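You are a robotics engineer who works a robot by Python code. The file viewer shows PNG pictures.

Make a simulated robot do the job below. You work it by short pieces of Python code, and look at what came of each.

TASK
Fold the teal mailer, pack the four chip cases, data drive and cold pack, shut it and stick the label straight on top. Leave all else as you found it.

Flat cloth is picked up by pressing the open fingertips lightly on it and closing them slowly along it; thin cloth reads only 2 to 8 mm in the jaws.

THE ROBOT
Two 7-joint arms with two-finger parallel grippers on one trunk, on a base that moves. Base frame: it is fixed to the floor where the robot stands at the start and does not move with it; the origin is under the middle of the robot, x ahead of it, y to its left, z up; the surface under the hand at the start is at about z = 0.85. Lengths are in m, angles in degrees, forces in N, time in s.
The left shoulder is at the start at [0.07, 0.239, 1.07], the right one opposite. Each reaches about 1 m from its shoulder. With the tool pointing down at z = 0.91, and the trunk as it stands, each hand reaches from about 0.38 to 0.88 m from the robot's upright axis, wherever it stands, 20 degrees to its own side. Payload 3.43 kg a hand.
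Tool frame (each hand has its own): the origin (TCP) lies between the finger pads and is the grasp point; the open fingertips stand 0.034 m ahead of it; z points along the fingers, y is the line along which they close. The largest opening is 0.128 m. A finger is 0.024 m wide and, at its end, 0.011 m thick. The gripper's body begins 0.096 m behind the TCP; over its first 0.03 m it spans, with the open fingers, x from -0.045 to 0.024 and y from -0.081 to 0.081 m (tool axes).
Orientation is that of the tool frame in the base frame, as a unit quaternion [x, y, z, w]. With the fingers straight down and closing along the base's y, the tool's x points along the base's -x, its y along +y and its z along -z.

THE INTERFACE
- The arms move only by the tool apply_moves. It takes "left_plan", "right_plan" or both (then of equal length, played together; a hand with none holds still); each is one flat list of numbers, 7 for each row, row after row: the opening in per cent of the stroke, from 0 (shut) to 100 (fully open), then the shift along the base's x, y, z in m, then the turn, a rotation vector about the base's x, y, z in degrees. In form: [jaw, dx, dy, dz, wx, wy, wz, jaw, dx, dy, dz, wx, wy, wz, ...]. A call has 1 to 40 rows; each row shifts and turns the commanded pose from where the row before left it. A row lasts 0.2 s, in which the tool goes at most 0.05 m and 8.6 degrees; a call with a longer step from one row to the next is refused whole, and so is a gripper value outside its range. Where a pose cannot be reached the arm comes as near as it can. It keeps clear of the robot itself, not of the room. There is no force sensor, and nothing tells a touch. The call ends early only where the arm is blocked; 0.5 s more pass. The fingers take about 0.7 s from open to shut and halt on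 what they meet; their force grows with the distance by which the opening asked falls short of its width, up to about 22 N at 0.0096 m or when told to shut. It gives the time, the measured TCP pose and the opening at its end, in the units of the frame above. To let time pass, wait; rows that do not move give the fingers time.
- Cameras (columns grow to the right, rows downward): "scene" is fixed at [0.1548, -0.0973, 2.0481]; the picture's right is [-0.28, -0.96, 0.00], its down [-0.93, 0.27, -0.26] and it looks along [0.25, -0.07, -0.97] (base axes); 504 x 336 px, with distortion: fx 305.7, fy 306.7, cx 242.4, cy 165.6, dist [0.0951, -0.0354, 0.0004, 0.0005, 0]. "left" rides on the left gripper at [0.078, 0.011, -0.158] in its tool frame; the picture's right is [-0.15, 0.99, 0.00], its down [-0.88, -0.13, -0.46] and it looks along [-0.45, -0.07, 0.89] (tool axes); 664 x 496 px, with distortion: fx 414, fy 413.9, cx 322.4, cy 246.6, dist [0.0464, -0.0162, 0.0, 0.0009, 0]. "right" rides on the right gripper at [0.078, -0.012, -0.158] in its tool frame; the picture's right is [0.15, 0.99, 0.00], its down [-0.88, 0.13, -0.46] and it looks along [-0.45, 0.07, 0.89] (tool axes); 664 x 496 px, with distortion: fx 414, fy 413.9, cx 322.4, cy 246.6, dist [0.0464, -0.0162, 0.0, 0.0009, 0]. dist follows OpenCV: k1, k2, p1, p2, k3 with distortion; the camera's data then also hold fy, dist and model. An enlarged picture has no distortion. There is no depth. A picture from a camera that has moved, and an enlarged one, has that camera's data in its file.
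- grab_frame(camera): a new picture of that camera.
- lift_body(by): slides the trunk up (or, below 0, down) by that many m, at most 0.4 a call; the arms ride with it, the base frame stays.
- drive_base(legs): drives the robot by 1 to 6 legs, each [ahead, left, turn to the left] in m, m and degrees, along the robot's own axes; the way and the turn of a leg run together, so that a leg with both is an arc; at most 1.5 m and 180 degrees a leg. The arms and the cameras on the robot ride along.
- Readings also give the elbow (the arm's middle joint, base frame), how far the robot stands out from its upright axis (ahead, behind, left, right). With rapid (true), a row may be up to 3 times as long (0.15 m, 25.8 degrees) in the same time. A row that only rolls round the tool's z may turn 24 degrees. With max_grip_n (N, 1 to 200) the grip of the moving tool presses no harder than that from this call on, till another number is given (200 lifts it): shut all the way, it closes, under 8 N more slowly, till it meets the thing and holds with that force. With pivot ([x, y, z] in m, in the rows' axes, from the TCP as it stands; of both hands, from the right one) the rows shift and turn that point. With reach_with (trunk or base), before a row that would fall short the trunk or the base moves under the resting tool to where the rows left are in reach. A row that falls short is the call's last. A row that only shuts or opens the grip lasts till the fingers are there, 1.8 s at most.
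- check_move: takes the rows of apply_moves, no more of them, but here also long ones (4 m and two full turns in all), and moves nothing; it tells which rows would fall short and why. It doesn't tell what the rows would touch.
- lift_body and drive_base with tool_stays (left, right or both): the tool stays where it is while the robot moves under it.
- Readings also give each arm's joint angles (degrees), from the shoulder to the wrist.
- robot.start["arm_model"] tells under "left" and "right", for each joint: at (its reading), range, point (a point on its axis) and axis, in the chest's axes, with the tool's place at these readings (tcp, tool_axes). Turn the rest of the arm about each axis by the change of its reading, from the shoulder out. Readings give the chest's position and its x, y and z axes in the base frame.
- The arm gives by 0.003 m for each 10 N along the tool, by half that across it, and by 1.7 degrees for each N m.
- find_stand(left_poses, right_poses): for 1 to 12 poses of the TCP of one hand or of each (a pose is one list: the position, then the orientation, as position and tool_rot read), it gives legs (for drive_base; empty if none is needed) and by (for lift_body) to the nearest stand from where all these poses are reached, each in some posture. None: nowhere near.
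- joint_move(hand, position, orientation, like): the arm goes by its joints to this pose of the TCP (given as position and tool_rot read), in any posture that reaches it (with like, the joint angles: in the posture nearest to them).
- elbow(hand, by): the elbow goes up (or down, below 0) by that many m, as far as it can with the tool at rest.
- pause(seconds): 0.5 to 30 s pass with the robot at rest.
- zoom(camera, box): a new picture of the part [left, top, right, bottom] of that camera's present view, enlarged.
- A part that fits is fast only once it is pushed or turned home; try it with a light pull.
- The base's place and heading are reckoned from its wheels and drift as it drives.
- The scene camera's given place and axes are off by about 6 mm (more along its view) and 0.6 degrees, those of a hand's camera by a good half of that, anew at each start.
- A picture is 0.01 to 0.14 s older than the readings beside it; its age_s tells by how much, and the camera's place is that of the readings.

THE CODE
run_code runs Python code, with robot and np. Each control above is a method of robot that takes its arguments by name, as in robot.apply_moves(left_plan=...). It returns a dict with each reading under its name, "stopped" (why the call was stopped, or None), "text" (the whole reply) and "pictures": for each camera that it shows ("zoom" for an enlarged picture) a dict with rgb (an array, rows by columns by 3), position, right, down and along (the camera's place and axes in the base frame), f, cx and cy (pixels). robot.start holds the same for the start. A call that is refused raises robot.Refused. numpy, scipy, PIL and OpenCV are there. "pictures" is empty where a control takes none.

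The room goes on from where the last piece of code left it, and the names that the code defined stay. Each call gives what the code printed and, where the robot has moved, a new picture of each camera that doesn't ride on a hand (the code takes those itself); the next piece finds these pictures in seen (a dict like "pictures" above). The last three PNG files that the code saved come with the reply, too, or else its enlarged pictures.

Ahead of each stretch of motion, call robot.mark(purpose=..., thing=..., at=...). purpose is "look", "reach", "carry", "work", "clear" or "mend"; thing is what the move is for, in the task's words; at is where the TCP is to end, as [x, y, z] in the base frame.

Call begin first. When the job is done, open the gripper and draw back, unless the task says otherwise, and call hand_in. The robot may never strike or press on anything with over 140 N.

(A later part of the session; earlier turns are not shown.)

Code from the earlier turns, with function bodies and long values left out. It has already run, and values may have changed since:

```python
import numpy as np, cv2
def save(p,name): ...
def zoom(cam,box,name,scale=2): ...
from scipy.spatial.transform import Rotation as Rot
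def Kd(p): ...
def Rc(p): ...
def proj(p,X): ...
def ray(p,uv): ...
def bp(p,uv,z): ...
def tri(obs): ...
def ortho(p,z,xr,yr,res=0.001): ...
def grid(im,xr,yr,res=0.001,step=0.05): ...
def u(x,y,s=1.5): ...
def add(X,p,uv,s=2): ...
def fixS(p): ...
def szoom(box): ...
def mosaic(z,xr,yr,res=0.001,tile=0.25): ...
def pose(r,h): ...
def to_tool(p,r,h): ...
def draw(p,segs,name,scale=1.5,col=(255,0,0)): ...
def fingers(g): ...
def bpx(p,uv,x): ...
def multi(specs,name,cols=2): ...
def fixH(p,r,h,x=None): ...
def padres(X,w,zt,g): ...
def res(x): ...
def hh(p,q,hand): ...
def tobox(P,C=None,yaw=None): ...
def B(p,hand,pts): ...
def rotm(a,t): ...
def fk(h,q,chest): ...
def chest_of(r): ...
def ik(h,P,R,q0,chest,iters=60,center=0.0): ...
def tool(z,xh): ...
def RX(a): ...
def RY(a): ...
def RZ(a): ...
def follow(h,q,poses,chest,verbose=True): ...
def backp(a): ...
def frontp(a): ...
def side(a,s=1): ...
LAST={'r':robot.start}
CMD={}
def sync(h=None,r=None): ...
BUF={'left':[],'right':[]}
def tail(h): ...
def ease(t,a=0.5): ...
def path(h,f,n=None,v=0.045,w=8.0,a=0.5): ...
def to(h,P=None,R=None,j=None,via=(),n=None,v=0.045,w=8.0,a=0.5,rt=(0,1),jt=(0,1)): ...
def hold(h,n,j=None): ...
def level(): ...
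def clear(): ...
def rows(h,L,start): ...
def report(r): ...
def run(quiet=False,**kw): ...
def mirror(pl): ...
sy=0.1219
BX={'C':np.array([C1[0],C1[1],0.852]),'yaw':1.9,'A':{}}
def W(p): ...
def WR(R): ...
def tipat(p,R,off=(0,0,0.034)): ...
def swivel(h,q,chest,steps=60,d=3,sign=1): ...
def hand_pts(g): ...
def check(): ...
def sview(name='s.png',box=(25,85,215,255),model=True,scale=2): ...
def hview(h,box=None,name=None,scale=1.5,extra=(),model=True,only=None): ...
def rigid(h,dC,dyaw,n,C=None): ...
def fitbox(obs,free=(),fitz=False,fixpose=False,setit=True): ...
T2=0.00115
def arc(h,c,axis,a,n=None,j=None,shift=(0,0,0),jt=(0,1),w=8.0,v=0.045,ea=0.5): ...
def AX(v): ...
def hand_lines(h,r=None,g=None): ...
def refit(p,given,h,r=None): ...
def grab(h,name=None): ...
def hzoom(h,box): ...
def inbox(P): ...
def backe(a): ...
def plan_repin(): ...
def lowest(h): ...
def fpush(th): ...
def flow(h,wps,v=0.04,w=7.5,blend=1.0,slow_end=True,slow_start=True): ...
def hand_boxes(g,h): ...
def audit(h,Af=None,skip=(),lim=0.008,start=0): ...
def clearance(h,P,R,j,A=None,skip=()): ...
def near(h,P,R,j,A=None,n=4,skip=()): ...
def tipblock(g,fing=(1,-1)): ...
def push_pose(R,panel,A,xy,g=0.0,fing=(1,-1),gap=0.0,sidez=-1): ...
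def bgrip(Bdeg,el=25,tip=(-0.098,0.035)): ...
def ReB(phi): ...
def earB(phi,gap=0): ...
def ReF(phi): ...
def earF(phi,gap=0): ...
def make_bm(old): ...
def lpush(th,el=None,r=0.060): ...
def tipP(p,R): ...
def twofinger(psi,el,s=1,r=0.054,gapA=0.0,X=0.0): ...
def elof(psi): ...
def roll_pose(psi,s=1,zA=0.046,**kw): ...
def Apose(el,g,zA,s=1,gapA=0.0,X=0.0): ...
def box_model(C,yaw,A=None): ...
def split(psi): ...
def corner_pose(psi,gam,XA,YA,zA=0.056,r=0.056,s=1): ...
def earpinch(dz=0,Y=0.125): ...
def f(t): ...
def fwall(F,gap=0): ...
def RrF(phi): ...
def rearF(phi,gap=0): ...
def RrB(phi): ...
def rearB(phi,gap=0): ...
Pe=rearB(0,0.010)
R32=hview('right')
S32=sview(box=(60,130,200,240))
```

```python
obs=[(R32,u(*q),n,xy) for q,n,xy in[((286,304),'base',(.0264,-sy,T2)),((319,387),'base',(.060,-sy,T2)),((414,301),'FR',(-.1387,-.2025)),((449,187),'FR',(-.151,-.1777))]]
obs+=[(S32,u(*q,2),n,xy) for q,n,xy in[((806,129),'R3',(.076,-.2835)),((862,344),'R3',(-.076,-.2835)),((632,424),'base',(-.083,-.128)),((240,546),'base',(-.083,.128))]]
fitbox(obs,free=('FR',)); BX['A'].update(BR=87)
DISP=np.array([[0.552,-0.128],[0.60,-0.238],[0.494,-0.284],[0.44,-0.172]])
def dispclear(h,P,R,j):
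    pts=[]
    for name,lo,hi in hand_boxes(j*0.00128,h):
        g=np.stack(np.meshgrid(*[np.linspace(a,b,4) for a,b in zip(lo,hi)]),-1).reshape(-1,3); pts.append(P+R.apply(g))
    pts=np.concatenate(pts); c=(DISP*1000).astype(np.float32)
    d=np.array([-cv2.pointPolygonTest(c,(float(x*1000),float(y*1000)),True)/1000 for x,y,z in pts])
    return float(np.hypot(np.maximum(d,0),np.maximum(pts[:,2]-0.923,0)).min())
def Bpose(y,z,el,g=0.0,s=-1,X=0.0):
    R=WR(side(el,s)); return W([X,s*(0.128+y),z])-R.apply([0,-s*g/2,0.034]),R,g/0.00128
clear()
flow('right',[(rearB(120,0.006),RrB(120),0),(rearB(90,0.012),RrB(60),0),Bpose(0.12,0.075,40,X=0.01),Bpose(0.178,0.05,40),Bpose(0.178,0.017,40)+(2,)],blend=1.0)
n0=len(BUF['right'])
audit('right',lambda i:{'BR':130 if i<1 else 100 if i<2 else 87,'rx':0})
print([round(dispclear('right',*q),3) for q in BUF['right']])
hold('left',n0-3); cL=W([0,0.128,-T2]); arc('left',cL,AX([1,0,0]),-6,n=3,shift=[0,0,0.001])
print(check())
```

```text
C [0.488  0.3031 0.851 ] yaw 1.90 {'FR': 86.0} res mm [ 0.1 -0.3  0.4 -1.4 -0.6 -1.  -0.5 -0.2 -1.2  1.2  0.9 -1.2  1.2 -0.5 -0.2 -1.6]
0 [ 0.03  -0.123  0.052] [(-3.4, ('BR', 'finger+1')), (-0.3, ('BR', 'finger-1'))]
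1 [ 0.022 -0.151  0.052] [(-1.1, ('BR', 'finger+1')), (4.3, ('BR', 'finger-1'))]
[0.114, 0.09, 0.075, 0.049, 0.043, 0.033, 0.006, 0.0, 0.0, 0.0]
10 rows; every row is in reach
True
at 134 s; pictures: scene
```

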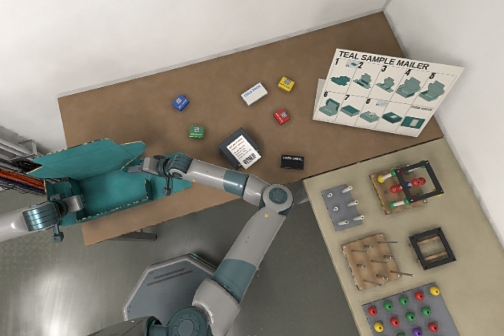

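```python
clear()
import inspect
print(CMD)
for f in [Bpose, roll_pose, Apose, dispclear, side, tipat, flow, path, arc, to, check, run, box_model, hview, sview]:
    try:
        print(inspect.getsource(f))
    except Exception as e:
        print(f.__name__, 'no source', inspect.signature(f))
print(BX)
```

```text
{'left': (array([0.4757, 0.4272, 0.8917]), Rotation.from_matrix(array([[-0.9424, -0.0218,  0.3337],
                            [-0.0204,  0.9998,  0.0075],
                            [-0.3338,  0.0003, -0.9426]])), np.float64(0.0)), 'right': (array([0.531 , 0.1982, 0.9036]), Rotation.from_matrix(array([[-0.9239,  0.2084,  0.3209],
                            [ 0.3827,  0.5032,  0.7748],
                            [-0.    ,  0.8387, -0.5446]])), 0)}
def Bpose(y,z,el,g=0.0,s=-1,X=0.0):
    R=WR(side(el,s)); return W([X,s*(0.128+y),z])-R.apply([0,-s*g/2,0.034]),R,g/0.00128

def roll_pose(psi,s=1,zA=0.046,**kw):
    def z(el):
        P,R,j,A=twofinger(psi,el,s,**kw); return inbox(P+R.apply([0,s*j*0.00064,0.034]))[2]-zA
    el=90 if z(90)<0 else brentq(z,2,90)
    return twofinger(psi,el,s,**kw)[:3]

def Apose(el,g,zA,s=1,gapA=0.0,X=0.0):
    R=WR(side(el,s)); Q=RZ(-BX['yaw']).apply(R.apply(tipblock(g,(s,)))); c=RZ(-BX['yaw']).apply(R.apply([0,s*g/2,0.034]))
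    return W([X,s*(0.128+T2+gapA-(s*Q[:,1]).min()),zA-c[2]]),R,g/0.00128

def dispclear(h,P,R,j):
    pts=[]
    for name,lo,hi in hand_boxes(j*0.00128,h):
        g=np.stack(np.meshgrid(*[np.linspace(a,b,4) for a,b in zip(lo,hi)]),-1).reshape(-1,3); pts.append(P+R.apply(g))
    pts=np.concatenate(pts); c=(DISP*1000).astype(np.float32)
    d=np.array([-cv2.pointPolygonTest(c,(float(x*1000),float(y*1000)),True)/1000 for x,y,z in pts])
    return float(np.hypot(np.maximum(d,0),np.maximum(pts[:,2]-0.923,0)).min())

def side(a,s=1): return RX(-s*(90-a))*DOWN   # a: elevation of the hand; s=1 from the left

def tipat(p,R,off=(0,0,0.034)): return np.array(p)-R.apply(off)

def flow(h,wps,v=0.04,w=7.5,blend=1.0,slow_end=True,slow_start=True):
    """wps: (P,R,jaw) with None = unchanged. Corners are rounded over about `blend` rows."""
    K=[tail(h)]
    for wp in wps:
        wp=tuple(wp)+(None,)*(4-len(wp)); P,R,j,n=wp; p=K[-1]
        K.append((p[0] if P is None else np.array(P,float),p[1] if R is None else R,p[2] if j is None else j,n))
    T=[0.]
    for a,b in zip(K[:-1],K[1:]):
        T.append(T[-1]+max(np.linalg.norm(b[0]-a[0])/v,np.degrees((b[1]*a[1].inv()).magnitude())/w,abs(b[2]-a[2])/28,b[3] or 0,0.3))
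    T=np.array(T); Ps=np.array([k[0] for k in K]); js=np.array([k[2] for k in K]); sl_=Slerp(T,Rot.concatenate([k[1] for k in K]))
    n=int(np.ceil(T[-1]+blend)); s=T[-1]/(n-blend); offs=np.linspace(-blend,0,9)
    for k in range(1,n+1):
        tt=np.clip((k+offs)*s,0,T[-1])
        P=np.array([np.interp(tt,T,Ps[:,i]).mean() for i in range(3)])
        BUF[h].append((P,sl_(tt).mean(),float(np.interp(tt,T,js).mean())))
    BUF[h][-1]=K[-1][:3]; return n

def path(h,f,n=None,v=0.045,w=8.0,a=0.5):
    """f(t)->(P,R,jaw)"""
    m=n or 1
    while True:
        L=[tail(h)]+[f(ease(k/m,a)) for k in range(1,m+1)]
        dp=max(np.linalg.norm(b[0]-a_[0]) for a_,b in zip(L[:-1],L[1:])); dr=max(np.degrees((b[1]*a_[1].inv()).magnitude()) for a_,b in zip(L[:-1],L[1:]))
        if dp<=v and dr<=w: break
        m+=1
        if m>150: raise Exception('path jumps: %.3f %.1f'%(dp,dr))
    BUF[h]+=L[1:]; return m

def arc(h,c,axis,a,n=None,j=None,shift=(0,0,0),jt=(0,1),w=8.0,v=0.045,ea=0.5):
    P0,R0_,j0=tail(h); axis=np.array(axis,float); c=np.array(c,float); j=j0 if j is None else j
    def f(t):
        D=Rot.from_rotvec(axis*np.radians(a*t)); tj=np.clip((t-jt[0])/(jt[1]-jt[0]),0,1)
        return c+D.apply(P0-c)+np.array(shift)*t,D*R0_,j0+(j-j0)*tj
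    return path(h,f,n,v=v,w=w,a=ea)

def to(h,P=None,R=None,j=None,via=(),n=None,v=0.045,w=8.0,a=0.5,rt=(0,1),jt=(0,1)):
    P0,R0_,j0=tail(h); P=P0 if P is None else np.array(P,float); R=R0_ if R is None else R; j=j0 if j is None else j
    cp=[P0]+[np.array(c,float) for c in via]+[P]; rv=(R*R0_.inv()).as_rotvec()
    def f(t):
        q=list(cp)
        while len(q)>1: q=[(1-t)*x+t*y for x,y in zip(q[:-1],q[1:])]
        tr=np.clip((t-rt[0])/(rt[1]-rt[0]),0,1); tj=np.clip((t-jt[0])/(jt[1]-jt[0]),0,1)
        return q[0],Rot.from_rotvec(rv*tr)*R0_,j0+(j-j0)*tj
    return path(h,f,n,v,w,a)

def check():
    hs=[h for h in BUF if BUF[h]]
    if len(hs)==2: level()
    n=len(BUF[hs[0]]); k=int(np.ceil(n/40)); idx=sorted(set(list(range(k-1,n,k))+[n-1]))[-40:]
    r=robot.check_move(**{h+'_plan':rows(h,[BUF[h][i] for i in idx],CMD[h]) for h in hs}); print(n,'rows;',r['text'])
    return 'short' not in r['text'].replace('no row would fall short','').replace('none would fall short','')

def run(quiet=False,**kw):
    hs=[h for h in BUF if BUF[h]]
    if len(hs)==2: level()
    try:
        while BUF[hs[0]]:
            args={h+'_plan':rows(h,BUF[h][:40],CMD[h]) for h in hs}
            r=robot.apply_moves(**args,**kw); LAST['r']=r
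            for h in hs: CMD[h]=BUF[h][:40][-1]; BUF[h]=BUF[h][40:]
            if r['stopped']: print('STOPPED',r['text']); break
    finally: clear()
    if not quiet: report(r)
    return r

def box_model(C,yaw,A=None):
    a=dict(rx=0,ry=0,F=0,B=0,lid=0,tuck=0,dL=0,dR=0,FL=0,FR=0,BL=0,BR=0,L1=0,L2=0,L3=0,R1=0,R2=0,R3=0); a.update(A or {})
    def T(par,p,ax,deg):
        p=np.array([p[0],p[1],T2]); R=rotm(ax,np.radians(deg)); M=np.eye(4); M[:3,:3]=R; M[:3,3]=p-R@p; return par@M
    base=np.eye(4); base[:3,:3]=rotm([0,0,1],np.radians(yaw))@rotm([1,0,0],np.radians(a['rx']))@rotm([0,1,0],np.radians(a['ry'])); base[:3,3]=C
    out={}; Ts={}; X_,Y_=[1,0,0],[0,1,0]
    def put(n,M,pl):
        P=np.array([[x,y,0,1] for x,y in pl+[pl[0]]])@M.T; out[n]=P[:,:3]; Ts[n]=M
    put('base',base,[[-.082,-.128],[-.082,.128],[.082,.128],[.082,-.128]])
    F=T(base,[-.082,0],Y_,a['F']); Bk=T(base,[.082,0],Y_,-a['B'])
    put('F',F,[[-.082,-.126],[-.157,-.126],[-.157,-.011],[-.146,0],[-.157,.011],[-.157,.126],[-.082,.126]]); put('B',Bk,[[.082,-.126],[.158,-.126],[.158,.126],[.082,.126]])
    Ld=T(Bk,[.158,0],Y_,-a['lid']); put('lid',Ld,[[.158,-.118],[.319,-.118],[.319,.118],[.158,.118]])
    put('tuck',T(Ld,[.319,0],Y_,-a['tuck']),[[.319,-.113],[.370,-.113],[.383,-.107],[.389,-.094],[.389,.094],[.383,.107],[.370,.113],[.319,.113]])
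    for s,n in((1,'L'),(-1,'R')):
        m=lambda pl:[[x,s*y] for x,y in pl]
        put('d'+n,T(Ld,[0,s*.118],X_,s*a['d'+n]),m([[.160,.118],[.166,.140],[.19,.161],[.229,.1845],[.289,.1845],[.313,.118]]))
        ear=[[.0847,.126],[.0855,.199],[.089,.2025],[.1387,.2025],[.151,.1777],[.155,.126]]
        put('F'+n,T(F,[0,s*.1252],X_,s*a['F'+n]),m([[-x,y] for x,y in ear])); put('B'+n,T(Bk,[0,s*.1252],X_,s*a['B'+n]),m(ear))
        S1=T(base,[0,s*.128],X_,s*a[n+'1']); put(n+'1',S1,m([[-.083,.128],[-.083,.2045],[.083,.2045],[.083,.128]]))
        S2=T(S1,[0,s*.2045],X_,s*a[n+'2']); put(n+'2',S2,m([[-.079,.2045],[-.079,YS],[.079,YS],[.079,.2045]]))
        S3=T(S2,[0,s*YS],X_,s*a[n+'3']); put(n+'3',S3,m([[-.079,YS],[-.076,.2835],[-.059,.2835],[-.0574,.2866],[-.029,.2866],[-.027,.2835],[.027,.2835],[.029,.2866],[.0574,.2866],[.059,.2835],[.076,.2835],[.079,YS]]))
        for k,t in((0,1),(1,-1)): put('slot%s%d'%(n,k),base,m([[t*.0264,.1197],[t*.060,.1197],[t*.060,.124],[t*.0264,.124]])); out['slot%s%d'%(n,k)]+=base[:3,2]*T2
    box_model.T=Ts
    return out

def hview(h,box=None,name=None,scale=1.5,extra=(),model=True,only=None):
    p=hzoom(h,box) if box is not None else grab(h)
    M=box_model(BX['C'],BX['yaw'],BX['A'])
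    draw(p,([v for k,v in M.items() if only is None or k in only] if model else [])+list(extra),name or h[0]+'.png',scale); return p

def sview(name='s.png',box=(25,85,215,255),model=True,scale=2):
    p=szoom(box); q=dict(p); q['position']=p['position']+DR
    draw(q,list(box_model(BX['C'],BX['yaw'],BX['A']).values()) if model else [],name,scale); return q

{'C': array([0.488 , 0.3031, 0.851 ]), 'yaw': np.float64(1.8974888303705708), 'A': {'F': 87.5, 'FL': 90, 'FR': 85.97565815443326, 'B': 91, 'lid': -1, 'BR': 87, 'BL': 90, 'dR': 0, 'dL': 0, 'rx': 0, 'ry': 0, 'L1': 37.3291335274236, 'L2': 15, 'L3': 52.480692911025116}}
at 134 s; pictures: none, as the robot has not moved
```

```python
sview('s.png',box=(25,60,290,255),scale=1.5)
hview('right',name='r.png',extra=hand_lines('right'),model=False)
hview('left',name='l.png',extra=hand_lines('left'),model=False)
```

```text
at 134 s; pictures: s.png, r.png, l.png
```

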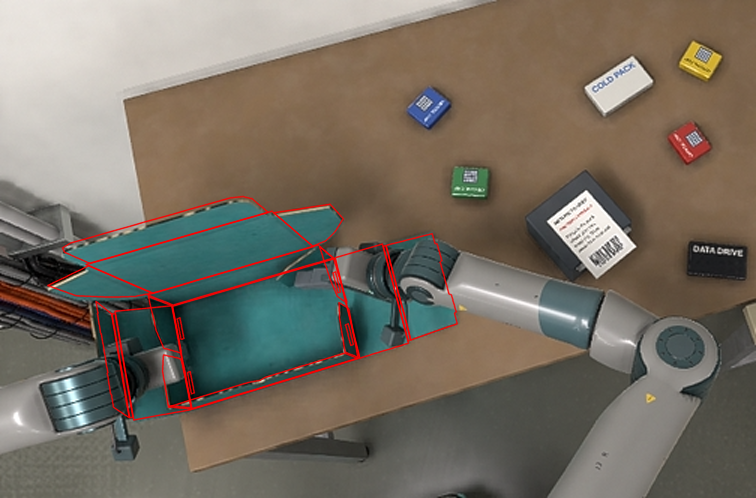

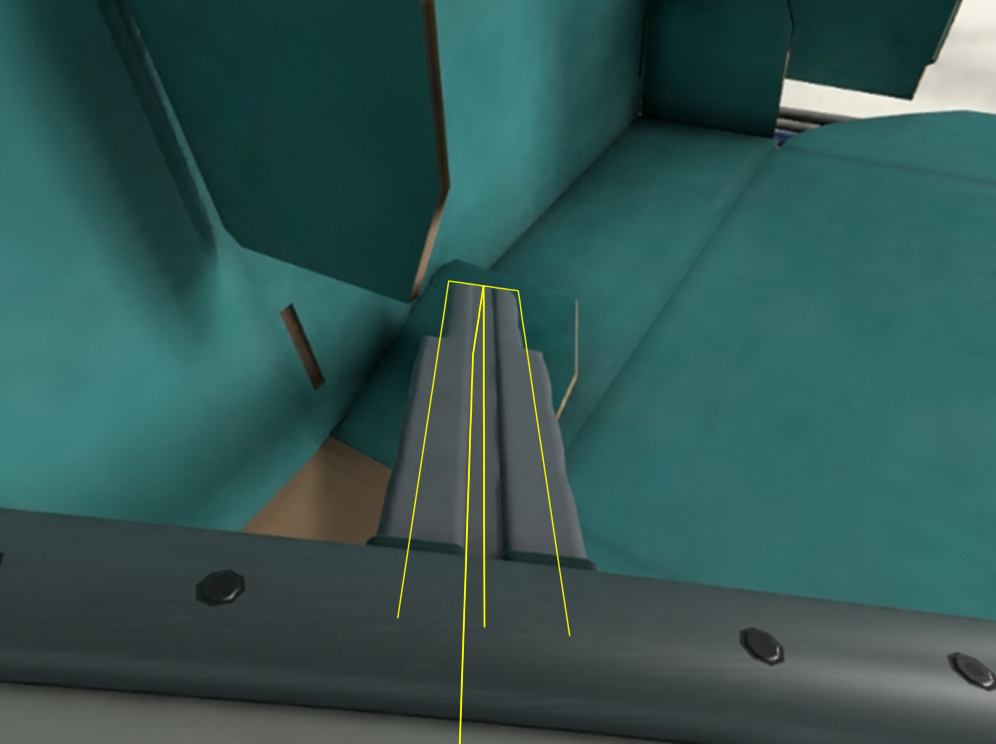

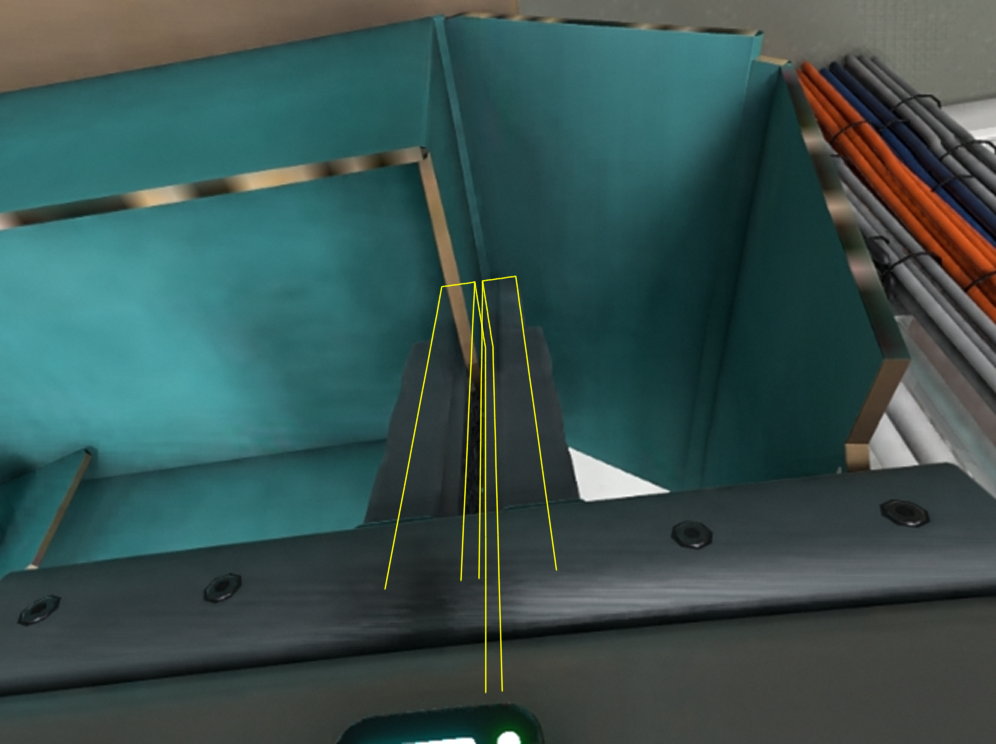

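```python
for X in (0,-0.02,-0.035):
    for (y,z,el) in [(0.178,0.03,45),(0.175,0.03,50),(0.175,0.03,55),(0.172,0.025,60),(0.15,0.03,45),(0.15,0.03,50),(0.132,0.04,40),(0.132,0.04,45),(0.094,0.094,35),(0.045,0.116,24)]:
        P,R,j=Bpose(y,z,el,X=X); print(X,(y,z,el),round(dispclear('right',P,R,j),3),end=' | ')
    print()
print(LAST['r']['text'])
```

```text
0 (0.178, 0.03, 45) 0.0 | 0 (0.175, 0.03, 50) 0.006 | 0 (0.175, 0.03, 55) 0.018 | 0 (0.172, 0.025, 60) 0.025 | 0 (0.15, 0.03, 45) 0.007 | 0 (0.15, 0.03, 50) 0.012 | 0 (0.132, 0.04, 40) 0.007 | 0 (0.132, 0.04, 45) 0.02 | 0 (0.094, 0.094, 35) 0.059 | 0 (0.045, 0.116, 24) 0.07 | 
-0.02 (0.178, 0.03, 45) 0.0 | -0.02 (0.175, 0.03, 50) 0.006 | -0.02 (0.175, 0.03, 55) 0.018 | -0.02 (0.172, 0.025, 60) 0.026 | -0.02 (0.15, 0.03, 45) 0.008 | -0.02 (0.15, 0.03, 50) 0.018 | -0.02 (0.132, 0.04, 40) 0.013 | -0.02 (0.132, 0.04, 45) 0.024 | -0.02 (0.094, 0.094, 35) 0.062 | -0.02 (0.045, 0.116, 24) 0.074 | 
-0.035 (0.178, 0.03, 45) 0.0 | -0.035 (0.175, 0.03, 50) 0.006 | -0.035 (0.175, 0.03, 55) 0.018 | -0.035 (0.172, 0.025, 60) 0.027 | -0.035 (0.15, 0.03, 45) 0.009 | -0.035 (0.15, 0.03, 50) 0.023 | -0.035 (0.132, 0.04, 40) 0.017 | -0.035 (0.132, 0.04, 45) 0.028 | -0.035 (0.094, 0.094, 35) 0.065 | -0.035 (0.045, 0.116, 24) 0.078 | 
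time: 133.7
left_position: [0.477, 0.4279, 0.8948]
left_tool_rot: [-0.012, 0.985, 0.003, 0.174]
left_opening: 0.0026
left_joint angles: [79.9, 34.5, -93.5, 122.0, 57.7, -86.7, 90.7]
left_elbow: [0.3507, 0.7557, 1.1461]
right_position: [0.5316, 0.1978, 0.9049]
right_tool_rot: [0.17, 0.863, 0.468, 0.09]
right_opening: 0.0
right_joint angles: [59.9, 50.9, -76.8, 109.2, -93.3, 30.9, -111.3]
right_elbow: [0.2449, -0.2484, 1.0709]
right joints allow a turn about the tool's z of: [280.0, -60.0]
trunk travel left (down, up): [-0.692, 0.248]
robot x, y, heading: [-0.085, 0.3051, 0.1]
stands out: [0.639, 0.299, 0.523, 0.631]
chest position: [-0.0814, 0.3036, 1.212]
chest axes: [[1.0, 0.001, -0.0034], [-0.001, 1.0, 0.0007], [0.0034, -0.0007, 1.0]]
at 134 s; pictures: none, as the robot has not moved
```

```python
clear()
Xr=-0.01
P1,R1,_=Bpose(0.03,0.058,36,X=0.025)
P2,R2,_=Bpose(0.172,0.075,54,X=Xr)
P3,R3,_=Bpose(0.178,0.028,58,X=Xr)
flow('right',[(P1,R1,0,3),(P2,R2,0),(P3,R3,0,2)],blend=1.3)
n=len(BUF['right']); print(n)
hold('left',n-5)
LEFT0=CMD['left']
arc('left',W([0,0.128,-T2]),AX([1,0,0]),-8,n=6,shift=[0,0,0.001])
level()
for P,R,j in BUF['right']: print(np.round(inbox(P+R.apply([0,0,0.034])),3),round(dispclear('right',P,R,j),3))
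print(np.round(inbox(BUF['left'][-1][0]),3))
ok=check()
follow('right',np.array(LAST['r']['right_joint angles']),[('p1',P1,R1),('p2',P2,R2),('p3',P3,R3)]+[(str(a),)+Bpose(*a)[:2] for a in [(0.132,0.04,48),(0.094,0.094,35),(0.045,0.116,24,0.05)]]+[('roll%d'%p,)+roll_pose(p,-1)[:2] for p in (40,90,120,150,180)],chest_of(LAST['r']))
```

```text
11
[ 0.048 -0.089  0.037] 0.122
[ 0.042 -0.109  0.043] 0.109
[ 0.034 -0.13   0.05 ] 0.096
[ 0.027 -0.153  0.056] 0.082
[ 0.018 -0.185  0.061] 0.069
[ 0.009 -0.221  0.065] 0.062
[ 0.    -0.258  0.07 ] 0.051
[-0.008 -0.291  0.071] 0.054
[-0.01  -0.302  0.057] 0.046
[-0.01  -0.305  0.036] 0.03
[-0.01  -0.306  0.028] 0.023
[-0.01  -0.306  0.028] 0.023
[-0.008  0.13   0.042]
12 rows; every row is in reach
p1         err 0.0 [  49.   47.  -49.   94.  -70.   71. -152.] elbow [ 0.23 -0.24  1.03]
p2         err 0.0 [  52.   59.  -46.   98.  -76.   85. -150.] elbow [ 0.19 -0.29  1.08]
p3         err 0.0 [  52.   59.  -51.   97.  -80.   82. -152.] elbow [ 0.19 -0.29  1.08]
(0.132, 0.04, 48) err 0.0 [  46.   54.  -42.   95.  -77.   81. -153.] elbow [ 0.2  -0.27  1.04]
(0.094, 0.094, 35) err 0.0 [  40.   49.  -29.   95.  -71.   84. -151.] elbow [ 0.2  -0.25  1.  ]
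(0.045, 0.116, 24, 0.05) err 0.0 [  32.   39.  -17.   94.  -72.   86. -152.] elbow [ 0.19 -0.2   0.94]
roll40     err 0.0 [  34.   37.  -25.   98.  -75.   78. -148.] elbow [ 0.21 -0.18  0.94]
roll90     err 0.0 [  62.   42.  -61.  106.  -89.   77. -125.] elbow [ 0.29 -0.2   1.07]
roll120    err 0.0 [  83.   35.  -87.  106.  -92.   81. -111.] elbow [ 0.35 -0.15  1.17]
roll150    err 0.0 [  89.   30.  -98.  104.  -93.   83. -107.] elbow [ 0.37 -0.12  1.2 ]
roll180    err 0.0 [  89.   31. -100.  104.  -94.   80. -108.] elbow [ 0.37 -0.13  1.2 ]
at 134 s; pictures: scene
```

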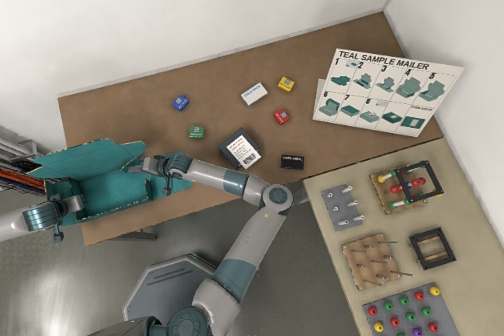

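```python
robot.mark(purpose="reach",thing="teal mailer: right side wall",at=[float(v) for v in P3])
run()
BX0=dict(C=BX['C'].copy(),yaw=BX['yaw'],A=dict(BX['A']))
# tilted model
D=Rot.from_rotvec(np.array(AX([1,0,0]))*np.radians(-8)); c=W([0,0.128,-T2])
BXt=c+D.apply(BX['C']-c)
BX['C']=BXt; BX['A']['rx']=-8
hview('right',name='r.png',extra=hand_lines('right'))
sview('s.png',box=(25,60,290,255),scale=1.5)
hview('left',name='l.png',extra=hand_lines('left'))
BX['C']=BX0['C'].copy(); BX['A']['rx']=0
```

```text
left pos [0.4785 0.4327 0.8951] err mm [ 3.  -0.4  2.3] rot err [ 0.1 -0.4 -0.2] open 0.0026 q [77.6, 40.0, -90.7, 123.7, 57.4, -78.9, 88.6] elb [0.3266, 0.7957, 1.1354]
right pos [ 0.488  -0.0193  0.9083] err mm [-0.7  1.8  0.5] rot err [ 0.   0.3 -0.1] open 0.0 q [67.6, 63.2, -74.2, 97.9, -72.0, 71.2, -153.7] elb [0.1933, -0.3028, 1.1325]
t 137.1 stopped None
at 137 s; pictures: scene, r.png, s.png, l.png
```

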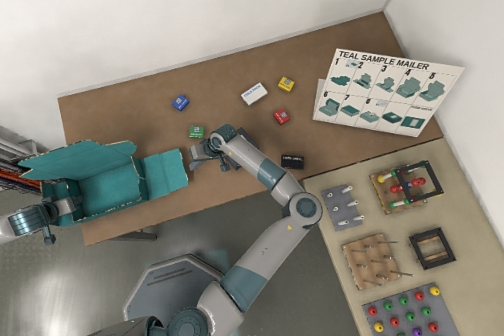

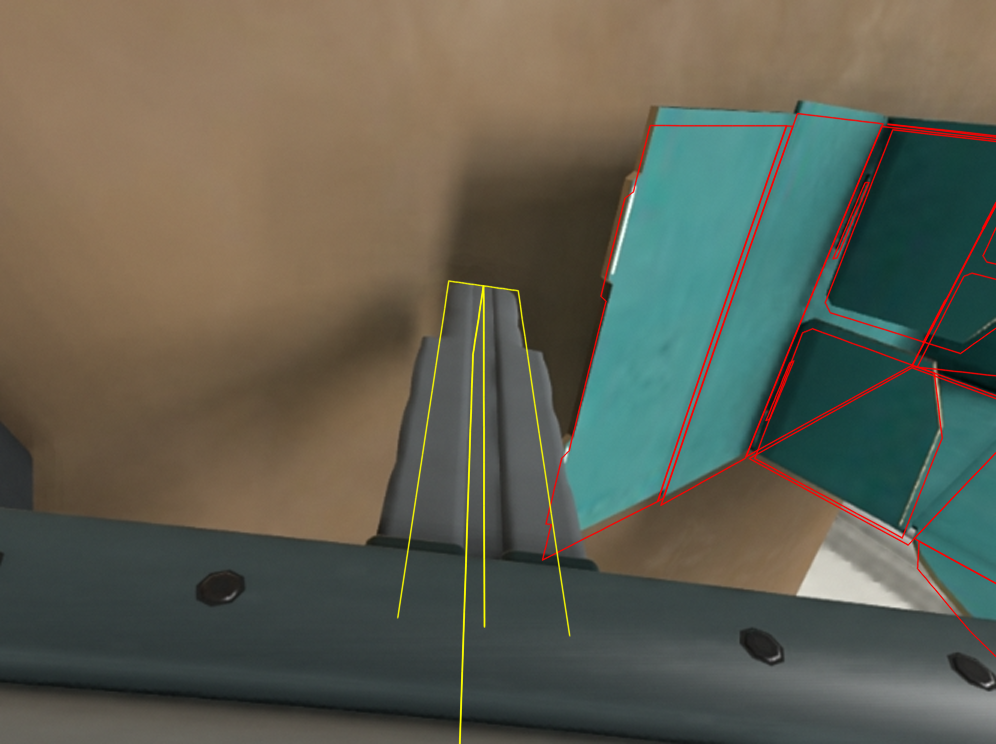

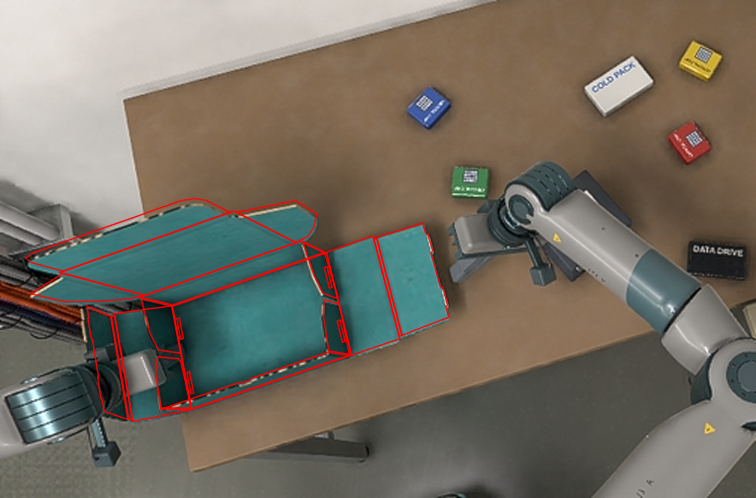

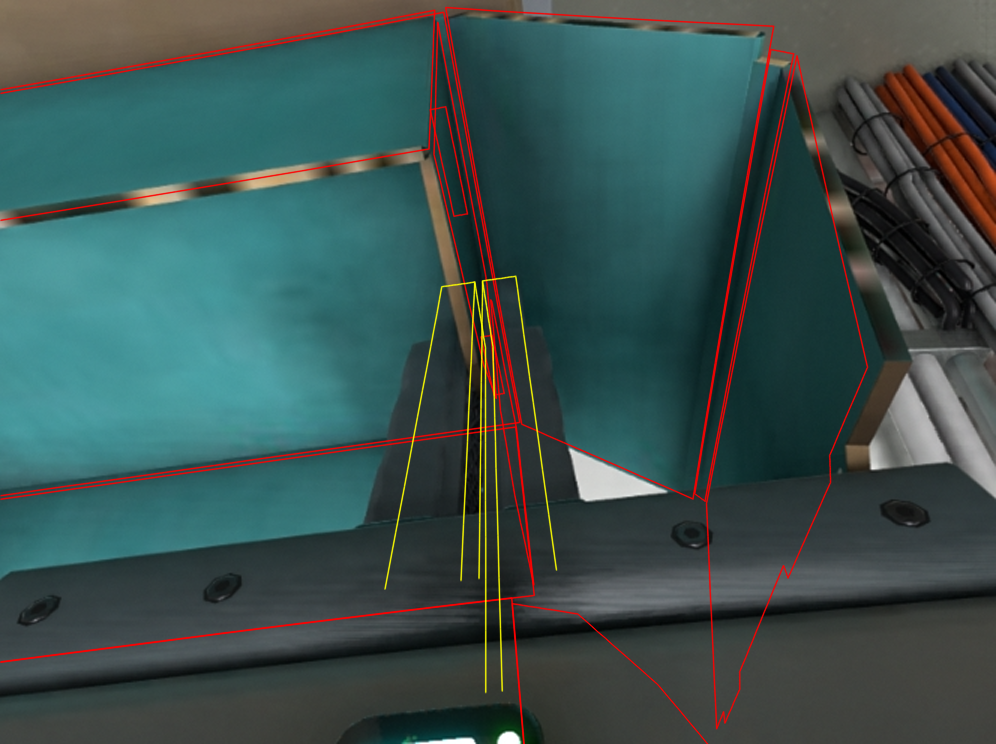

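```python
clear()
wp=[Bpose(0.15,0.038,54,X=-0.006)+(2,),Bpose(0.128,0.053,48,X=-0.003)+(2,),Bpose(0.094,0.094,36)+(2,),Bpose(0.076,0.104,31,0.018)+(1.5,)]
flow('right',wp,blend=1.0)
n=len(BUF['right'])
hold('left',2)
arc('left',W([0,0.128,-T2])+np.array([0,0,0.001]),AX([1,0,0]),8,n=5,shift=[0,0,-0.001])
print(BUF['left'][-1][0],LEFT0[0])
level()
for P,R,j in BUF['right']: print(np.round(inbox(P+R.apply([0,j*0.00064,0.034])),3),round(dispclear('right',P,R,j),3))
assert check()
robot.mark(purpose="work",thing="teal mailer: right side wall",at=[float(v) for v in wp[-1][0]])
run()
BX['A'].update(R1=42,R2=17,R3=17)
pr=hview('right',name='r.png',extra=hand_lines('right'))
ps=sview('s.png',box=(25,100,200,255),scale=2)
```

```text
[0.4757 0.4272 0.8917] [0.4757 0.4272 0.8917]
[-0.009 -0.299  0.03 ] 0.023
[-0.007 -0.286  0.035] 0.025
[-0.005 -0.274  0.041] 0.03
[-0.004 -0.264  0.048] 0.034
[-0.003 -0.252  0.058] 0.042
[-0.001 -0.236  0.077] 0.052
[-0.    -0.221  0.093] 0.06
[-0.    -0.209  0.101] 0.058
[-0.    -0.204  0.104] 0.056
9 rows; every row is in reach
left pos [0.4787 0.427  0.896 ] err mm [ 3.  -0.2  4.3] rot err [-0.  -0.5  0.1] open 0.0027 q [79.5, 34.8, -93.0, 122.0, 57.7, -86.8, 90.2] elb [0.3509, 0.759, 1.1433]
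right pos [0.4971 0.0646 0.9654] err mm [ 1.2 -0.8  0.6] rot err [-0.2  0.   0.1] open 0.0182 q [59.5, 59.9, -65.2, 95.8, -49.8, 63.5, -163.6] elb [0.1983, -0.2934, 1.1017]
t 139.6 stopped None
at 140 s; pictures: scene, r.png, s.png
```

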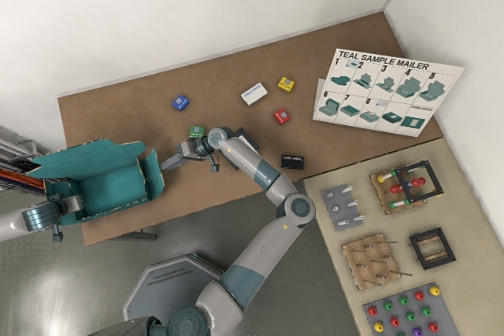

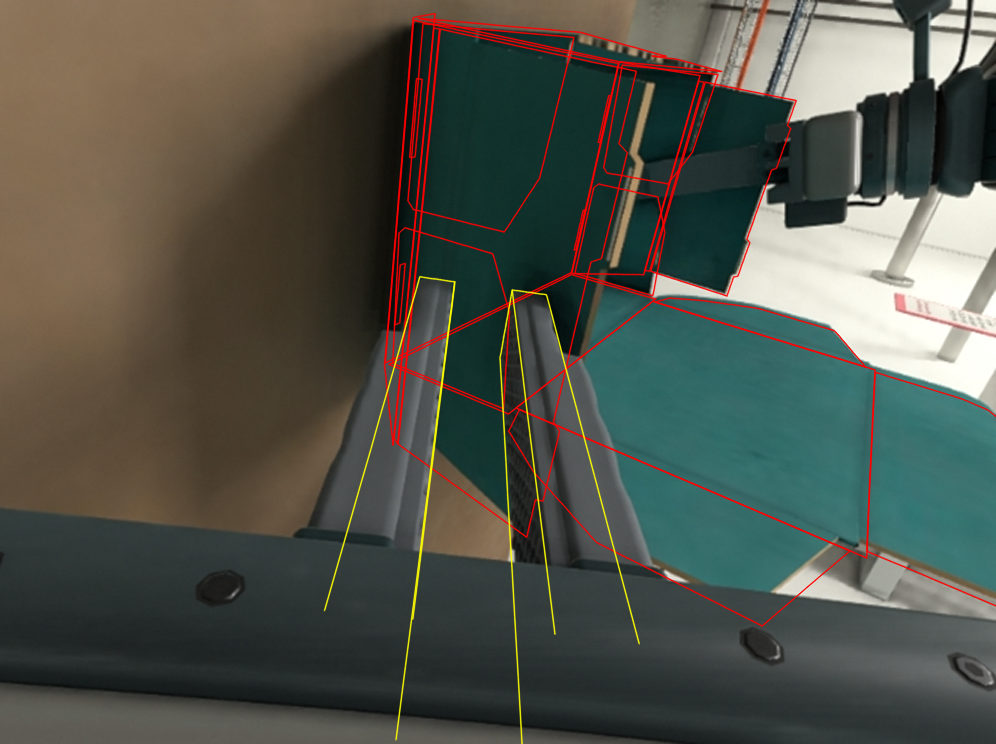

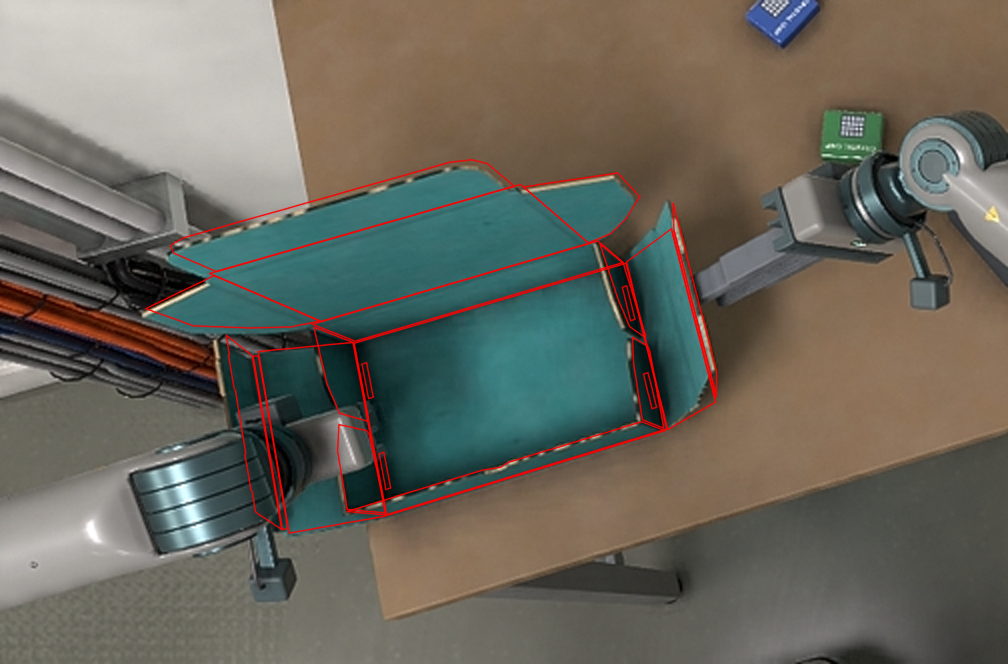

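```python
z1=hview('right',box=(250,0,510,200),name='z1.png',model=False)
z2=hview('right',box=(380,160,664,400),name='z2.png',model=False)
z3=sview('z3.png',box=(115,135,175,205),model=False)
print(z1['rgb'].shape,z2['rgb'].shape,z3['rgb'].shape)
```

```text
(498, 664, 3) (498, 664, 3) (332, 504, 3)
at 140 s; pictures: z1.png, z2.png, z3.png
```

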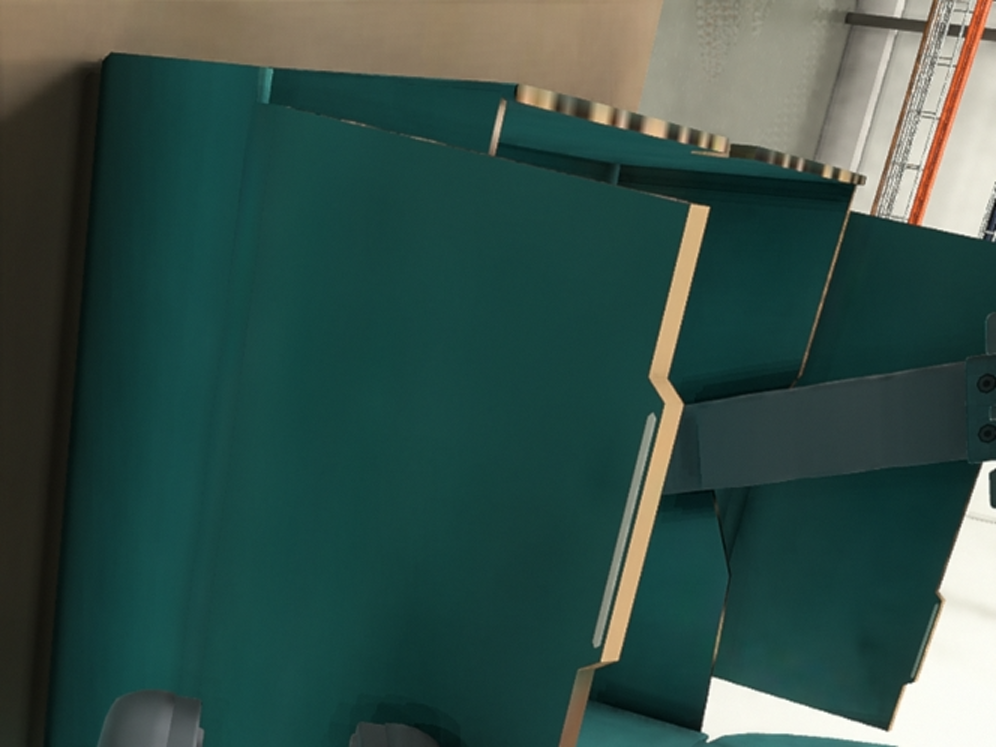

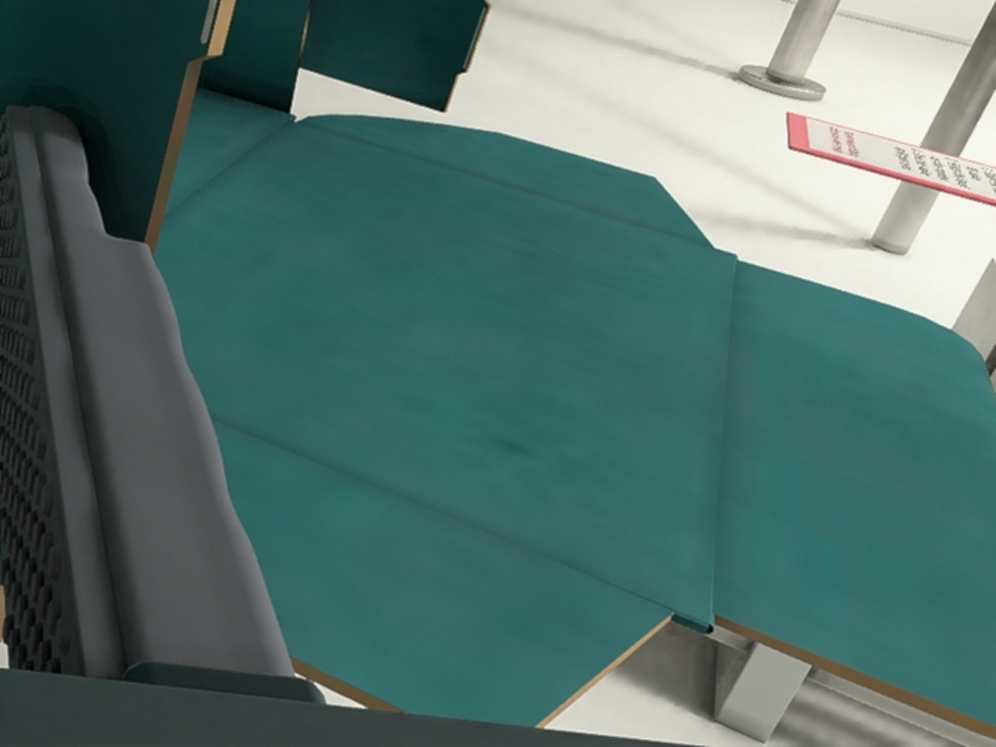

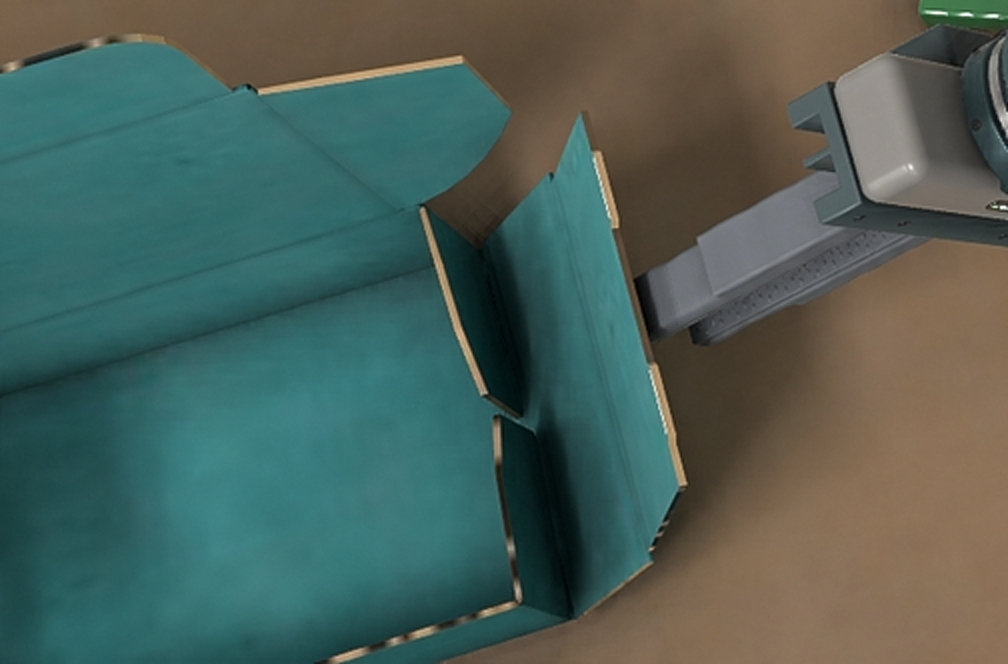

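```python
obs=[(z1,u(108,56),'R1',(-0.083,-0.128,-T2)),(z1,u(265,69),'R1',(-0.083,-0.2045)),(z1,u(700,206),'R3',(-0.076,-0.2835)),(z1,u(675,403),'R3',(-0.0574,-0.2866)),(z1,u(612,662),'R3',(-0.029,-0.2866)),
(z1,u(520,92),'F',(-0.157,-0.126)),(z1,u(862,180),'F',(-0.157,0.126)),
(z2,u(296,119),'lid',(0.158,0.118,T2)),(z2,u(737,255),'lid',(0.319,0.118,T2)),(z2,u(712,626),'lid',(0.319,-0.118,T2)),(z2,u(672,615),'dR',(0.313,-0.118,T2)),(z2,u(655,177),'dL',(0.289,0.1845,T2)),
(z3,u(463,60,2),'dR',(0.289,-0.1845)),(z3,u(510,112,2),'dR',(0.229,-0.1845)),(z3,u(585,113,2),'R3',(0.076,-0.2835)),(z3,u(684,486,2),'R3',(-0.076,-0.2835)),(z3,u(551,175,2),'R1',(0.083,-0.2045)),(z3,u(652,563,2),'R1',(-0.083,-0.2045)),
(z3,u(574,617,2),'base',(-0.083,-0.128)),(z3,u(484,397,2),'BR',(0.151,-0.1777)),(z3,u(520,416,2),'BR',(0.1387,-0.2025)),(z3,u(497,417,2),'FR',(-0.1387,-0.2025)),(z3,u(518,601,2),'F',(-0.157,-0.126)),(z3,u(423,208,2),'B',(0.158,-0.126))]
fitbox(obs,free=('R1','R2','R3','F','B','lid','dR','dL','BR','FR','rx','ry'),fitz=True,setit=False)
c,y,a=fitbox(obs,free=('R1','R2','R3','F','B','lid','dR','dL','BR','FR'),setit=True)
M=box_model(BX['C'],BX['yaw'],BX['A']); print(np.round(inbox(M['dR']),4)); print(np.round(inbox(M['lid']),4))
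```

```text
C [0.4908 0.306  0.8487] yaw 1.29 {'R1': 52.3, 'R2': 11.6, 'R3': 2.3, 'F': 86.0, 'B': 101.3, 'lid': -14.4, 'dR': -4.6, 'dL': 0.1, 'BR': 85.5, 'FR': 85.7, 'rx': -0.1, 'ry': 0.2} res mm [ -1.2  -1.   -0.1  -1.   -0.   -1.5  -0.1  -1.3  -0.6  -0.9  -0.1  -2.5   1.    2.2  -1.   -8.9  -1.    1.6   0.2  -0.6   2.1  -1.6   0.5   0.2
   1.4  -2.3   2.7   0.9   1.   -0.8  -2.1  -0.9   1.3  -0.9  -2.1  -1.8  -1.5  -0.3  -1.1 -17.5  -4.2  -0.8  -0.3  -1.5  -1.2   0.5   3.    9.3]
C [0.4913 0.3058 0.851 ] yaw 1.24 {'R1': 51.7, 'R2': -28.2, 'R3': 45.2, 'F': 85.7, 'B': 102.8, 'lid': -16.7, 'dR': -4.5, 'dL': -0.2, 'BR': 85.6, 'FR': 85.5} res mm [  0.5  -0.2   0.7  -0.7   0.2  -1.5   0.2  -1.2  -0.3  -0.7   1.9  -2.5   3.5   2.5   1.6  -9.6   1.6   3.    2.6   0.9   4.4  -0.2   3.    1.6
   1.5  -2.7   3.    1.2   1.3  -1.1  -1.8  -1.    1.8  -1.9  -1.6  -2.4  -2.   -1.   -0.8 -16.4  -3.8  -0.1  -0.4  -2.1  -1.5   0.3   3.1  10.3]
[[ 0.0665 -0.1179  0.0772]
 [ 0.0686 -0.1398  0.0831]
 [ 0.0719 -0.1608  0.1069]
 [ 0.0764 -0.1842  0.1457]
 [ 0.0805 -0.1842  0.2055]
 [ 0.0769 -0.1179  0.2298]
 [ 0.0665 -0.1179  0.0772]]
[[ 0.0663 -0.118   0.0752]
 [ 0.0773 -0.118   0.2358]
 [ 0.0773  0.118   0.2358]
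 [ 0.0663  0.118   0.0752]
 [ 0.0663 -0.118   0.0752]]
at 140 s; pictures: none, as the robot has not moved
```

```python
obs[19]=(z3,u(457,330,2),'BR',(0.151,-0.1777)); obs[20]=(z3,u(484,397,2),'BR',(0.1387,-0.2025)); obs.append((z3,u(520,416,2),'BR',(0.089,-0.2025)))
BX['A'].update(B=91,lid=0,dR=0,R1=50,R2=6,R3=6)
fitbox(obs,free=('R1','R2','F','B','lid','dR','dL','BR','FR','rx','ry'),fitz=True,setit=False)
c,y,a=fitbox(obs,free=('R1','R2','F','B','lid','dR','dL','BR','FR'),setit=True)
M=box_model(BX['C'],BX['yaw'],BX['A']); print(np.round(inbox(M['dR']),4)); print(np.round(inbox(M['lid']),4))
for p,n in((z1,'z1.png'),(z2,'z2.png')): draw(p,list(M.values()),n,1.5)
draw(z3,list(M.values()),'z3.png',2)
```

```text
C [0.4885 0.3064 0.848 ] yaw 1.96 {'R1': 52.2, 'R2': 8.2, 'F': 87.3, 'B': 92.3, 'lid': -2.0, 'dR': 1.4, 'dL': -0.1, 'BR': 89.2, 'FR': 85.7, 'rx': -0.2, 'ry': 0.4} res mm [-1.5 -2.1 -0.5 -1.2 -0.5 -0.8 -0.6 -0.6 -1.  -0.4 -0.5 -1.1  0.9 -0.3 -2.8 -1.  -0.2  0.5  0.5  0.7  2.2  0.   0.6  0.3 -0.1 -0.1  0.7 -0.1 -0.3
 -0.7 -1.7 -1.6  0.1 -0.3 -1.5 -1.9 -0.8  0.4  1.   1.1  0.1 -0.3 -0.4 -1.7 -1.1 -0.8 -1.3 -1.3 -0.3  0.9]
C [0.4888 0.3064 0.851 ] yaw 1.96 {'R1': 51.4, 'R2': 9.1, 'F': 87.3, 'B': 93.2, 'lid': -3.8, 'dR': 2.1, 'dL': -0.5, 'BR': 88.9, 'FR': 85.4} res mm [ 0.3 -1.3  0.  -1.2  0.4 -1.3  0.4 -0.8 -0.  -0.2  1.5 -1.   4.3  0.1  1.4 -1.   4.7  2.5  4.3  3.   6.   2.3  5.5  2.4 -0.1 -0.4  0.7  0.2  0.5
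 -1.3 -0.6 -1.7  0.5 -1.2 -0.8 -2.4 -1.5 -0.3  1.1  1.5  0.3 -0.  -0.5 -2.4 -1.4 -1.  -1.8 -1.1 -0.6  0.3]
[[ 0.0789 -0.118   0.079 ]
 [ 0.0782 -0.14    0.085 ]
 [ 0.0776 -0.161   0.109 ]
 [ 0.0771 -0.1845  0.148 ]
 [ 0.0777 -0.1845  0.208 ]
 [ 0.0804 -0.118   0.232 ]
 [ 0.0789 -0.118   0.079 ]]
[[ 0.0789 -0.118   0.077 ]
 [ 0.0805 -0.118   0.238 ]
 [ 0.0805  0.118   0.238 ]
 [ 0.0789  0.118   0.077 ]
 [ 0.0789 -0.118   0.077 ]]
at 140 s; pictures: z1.png, z2.png, z3.png
```

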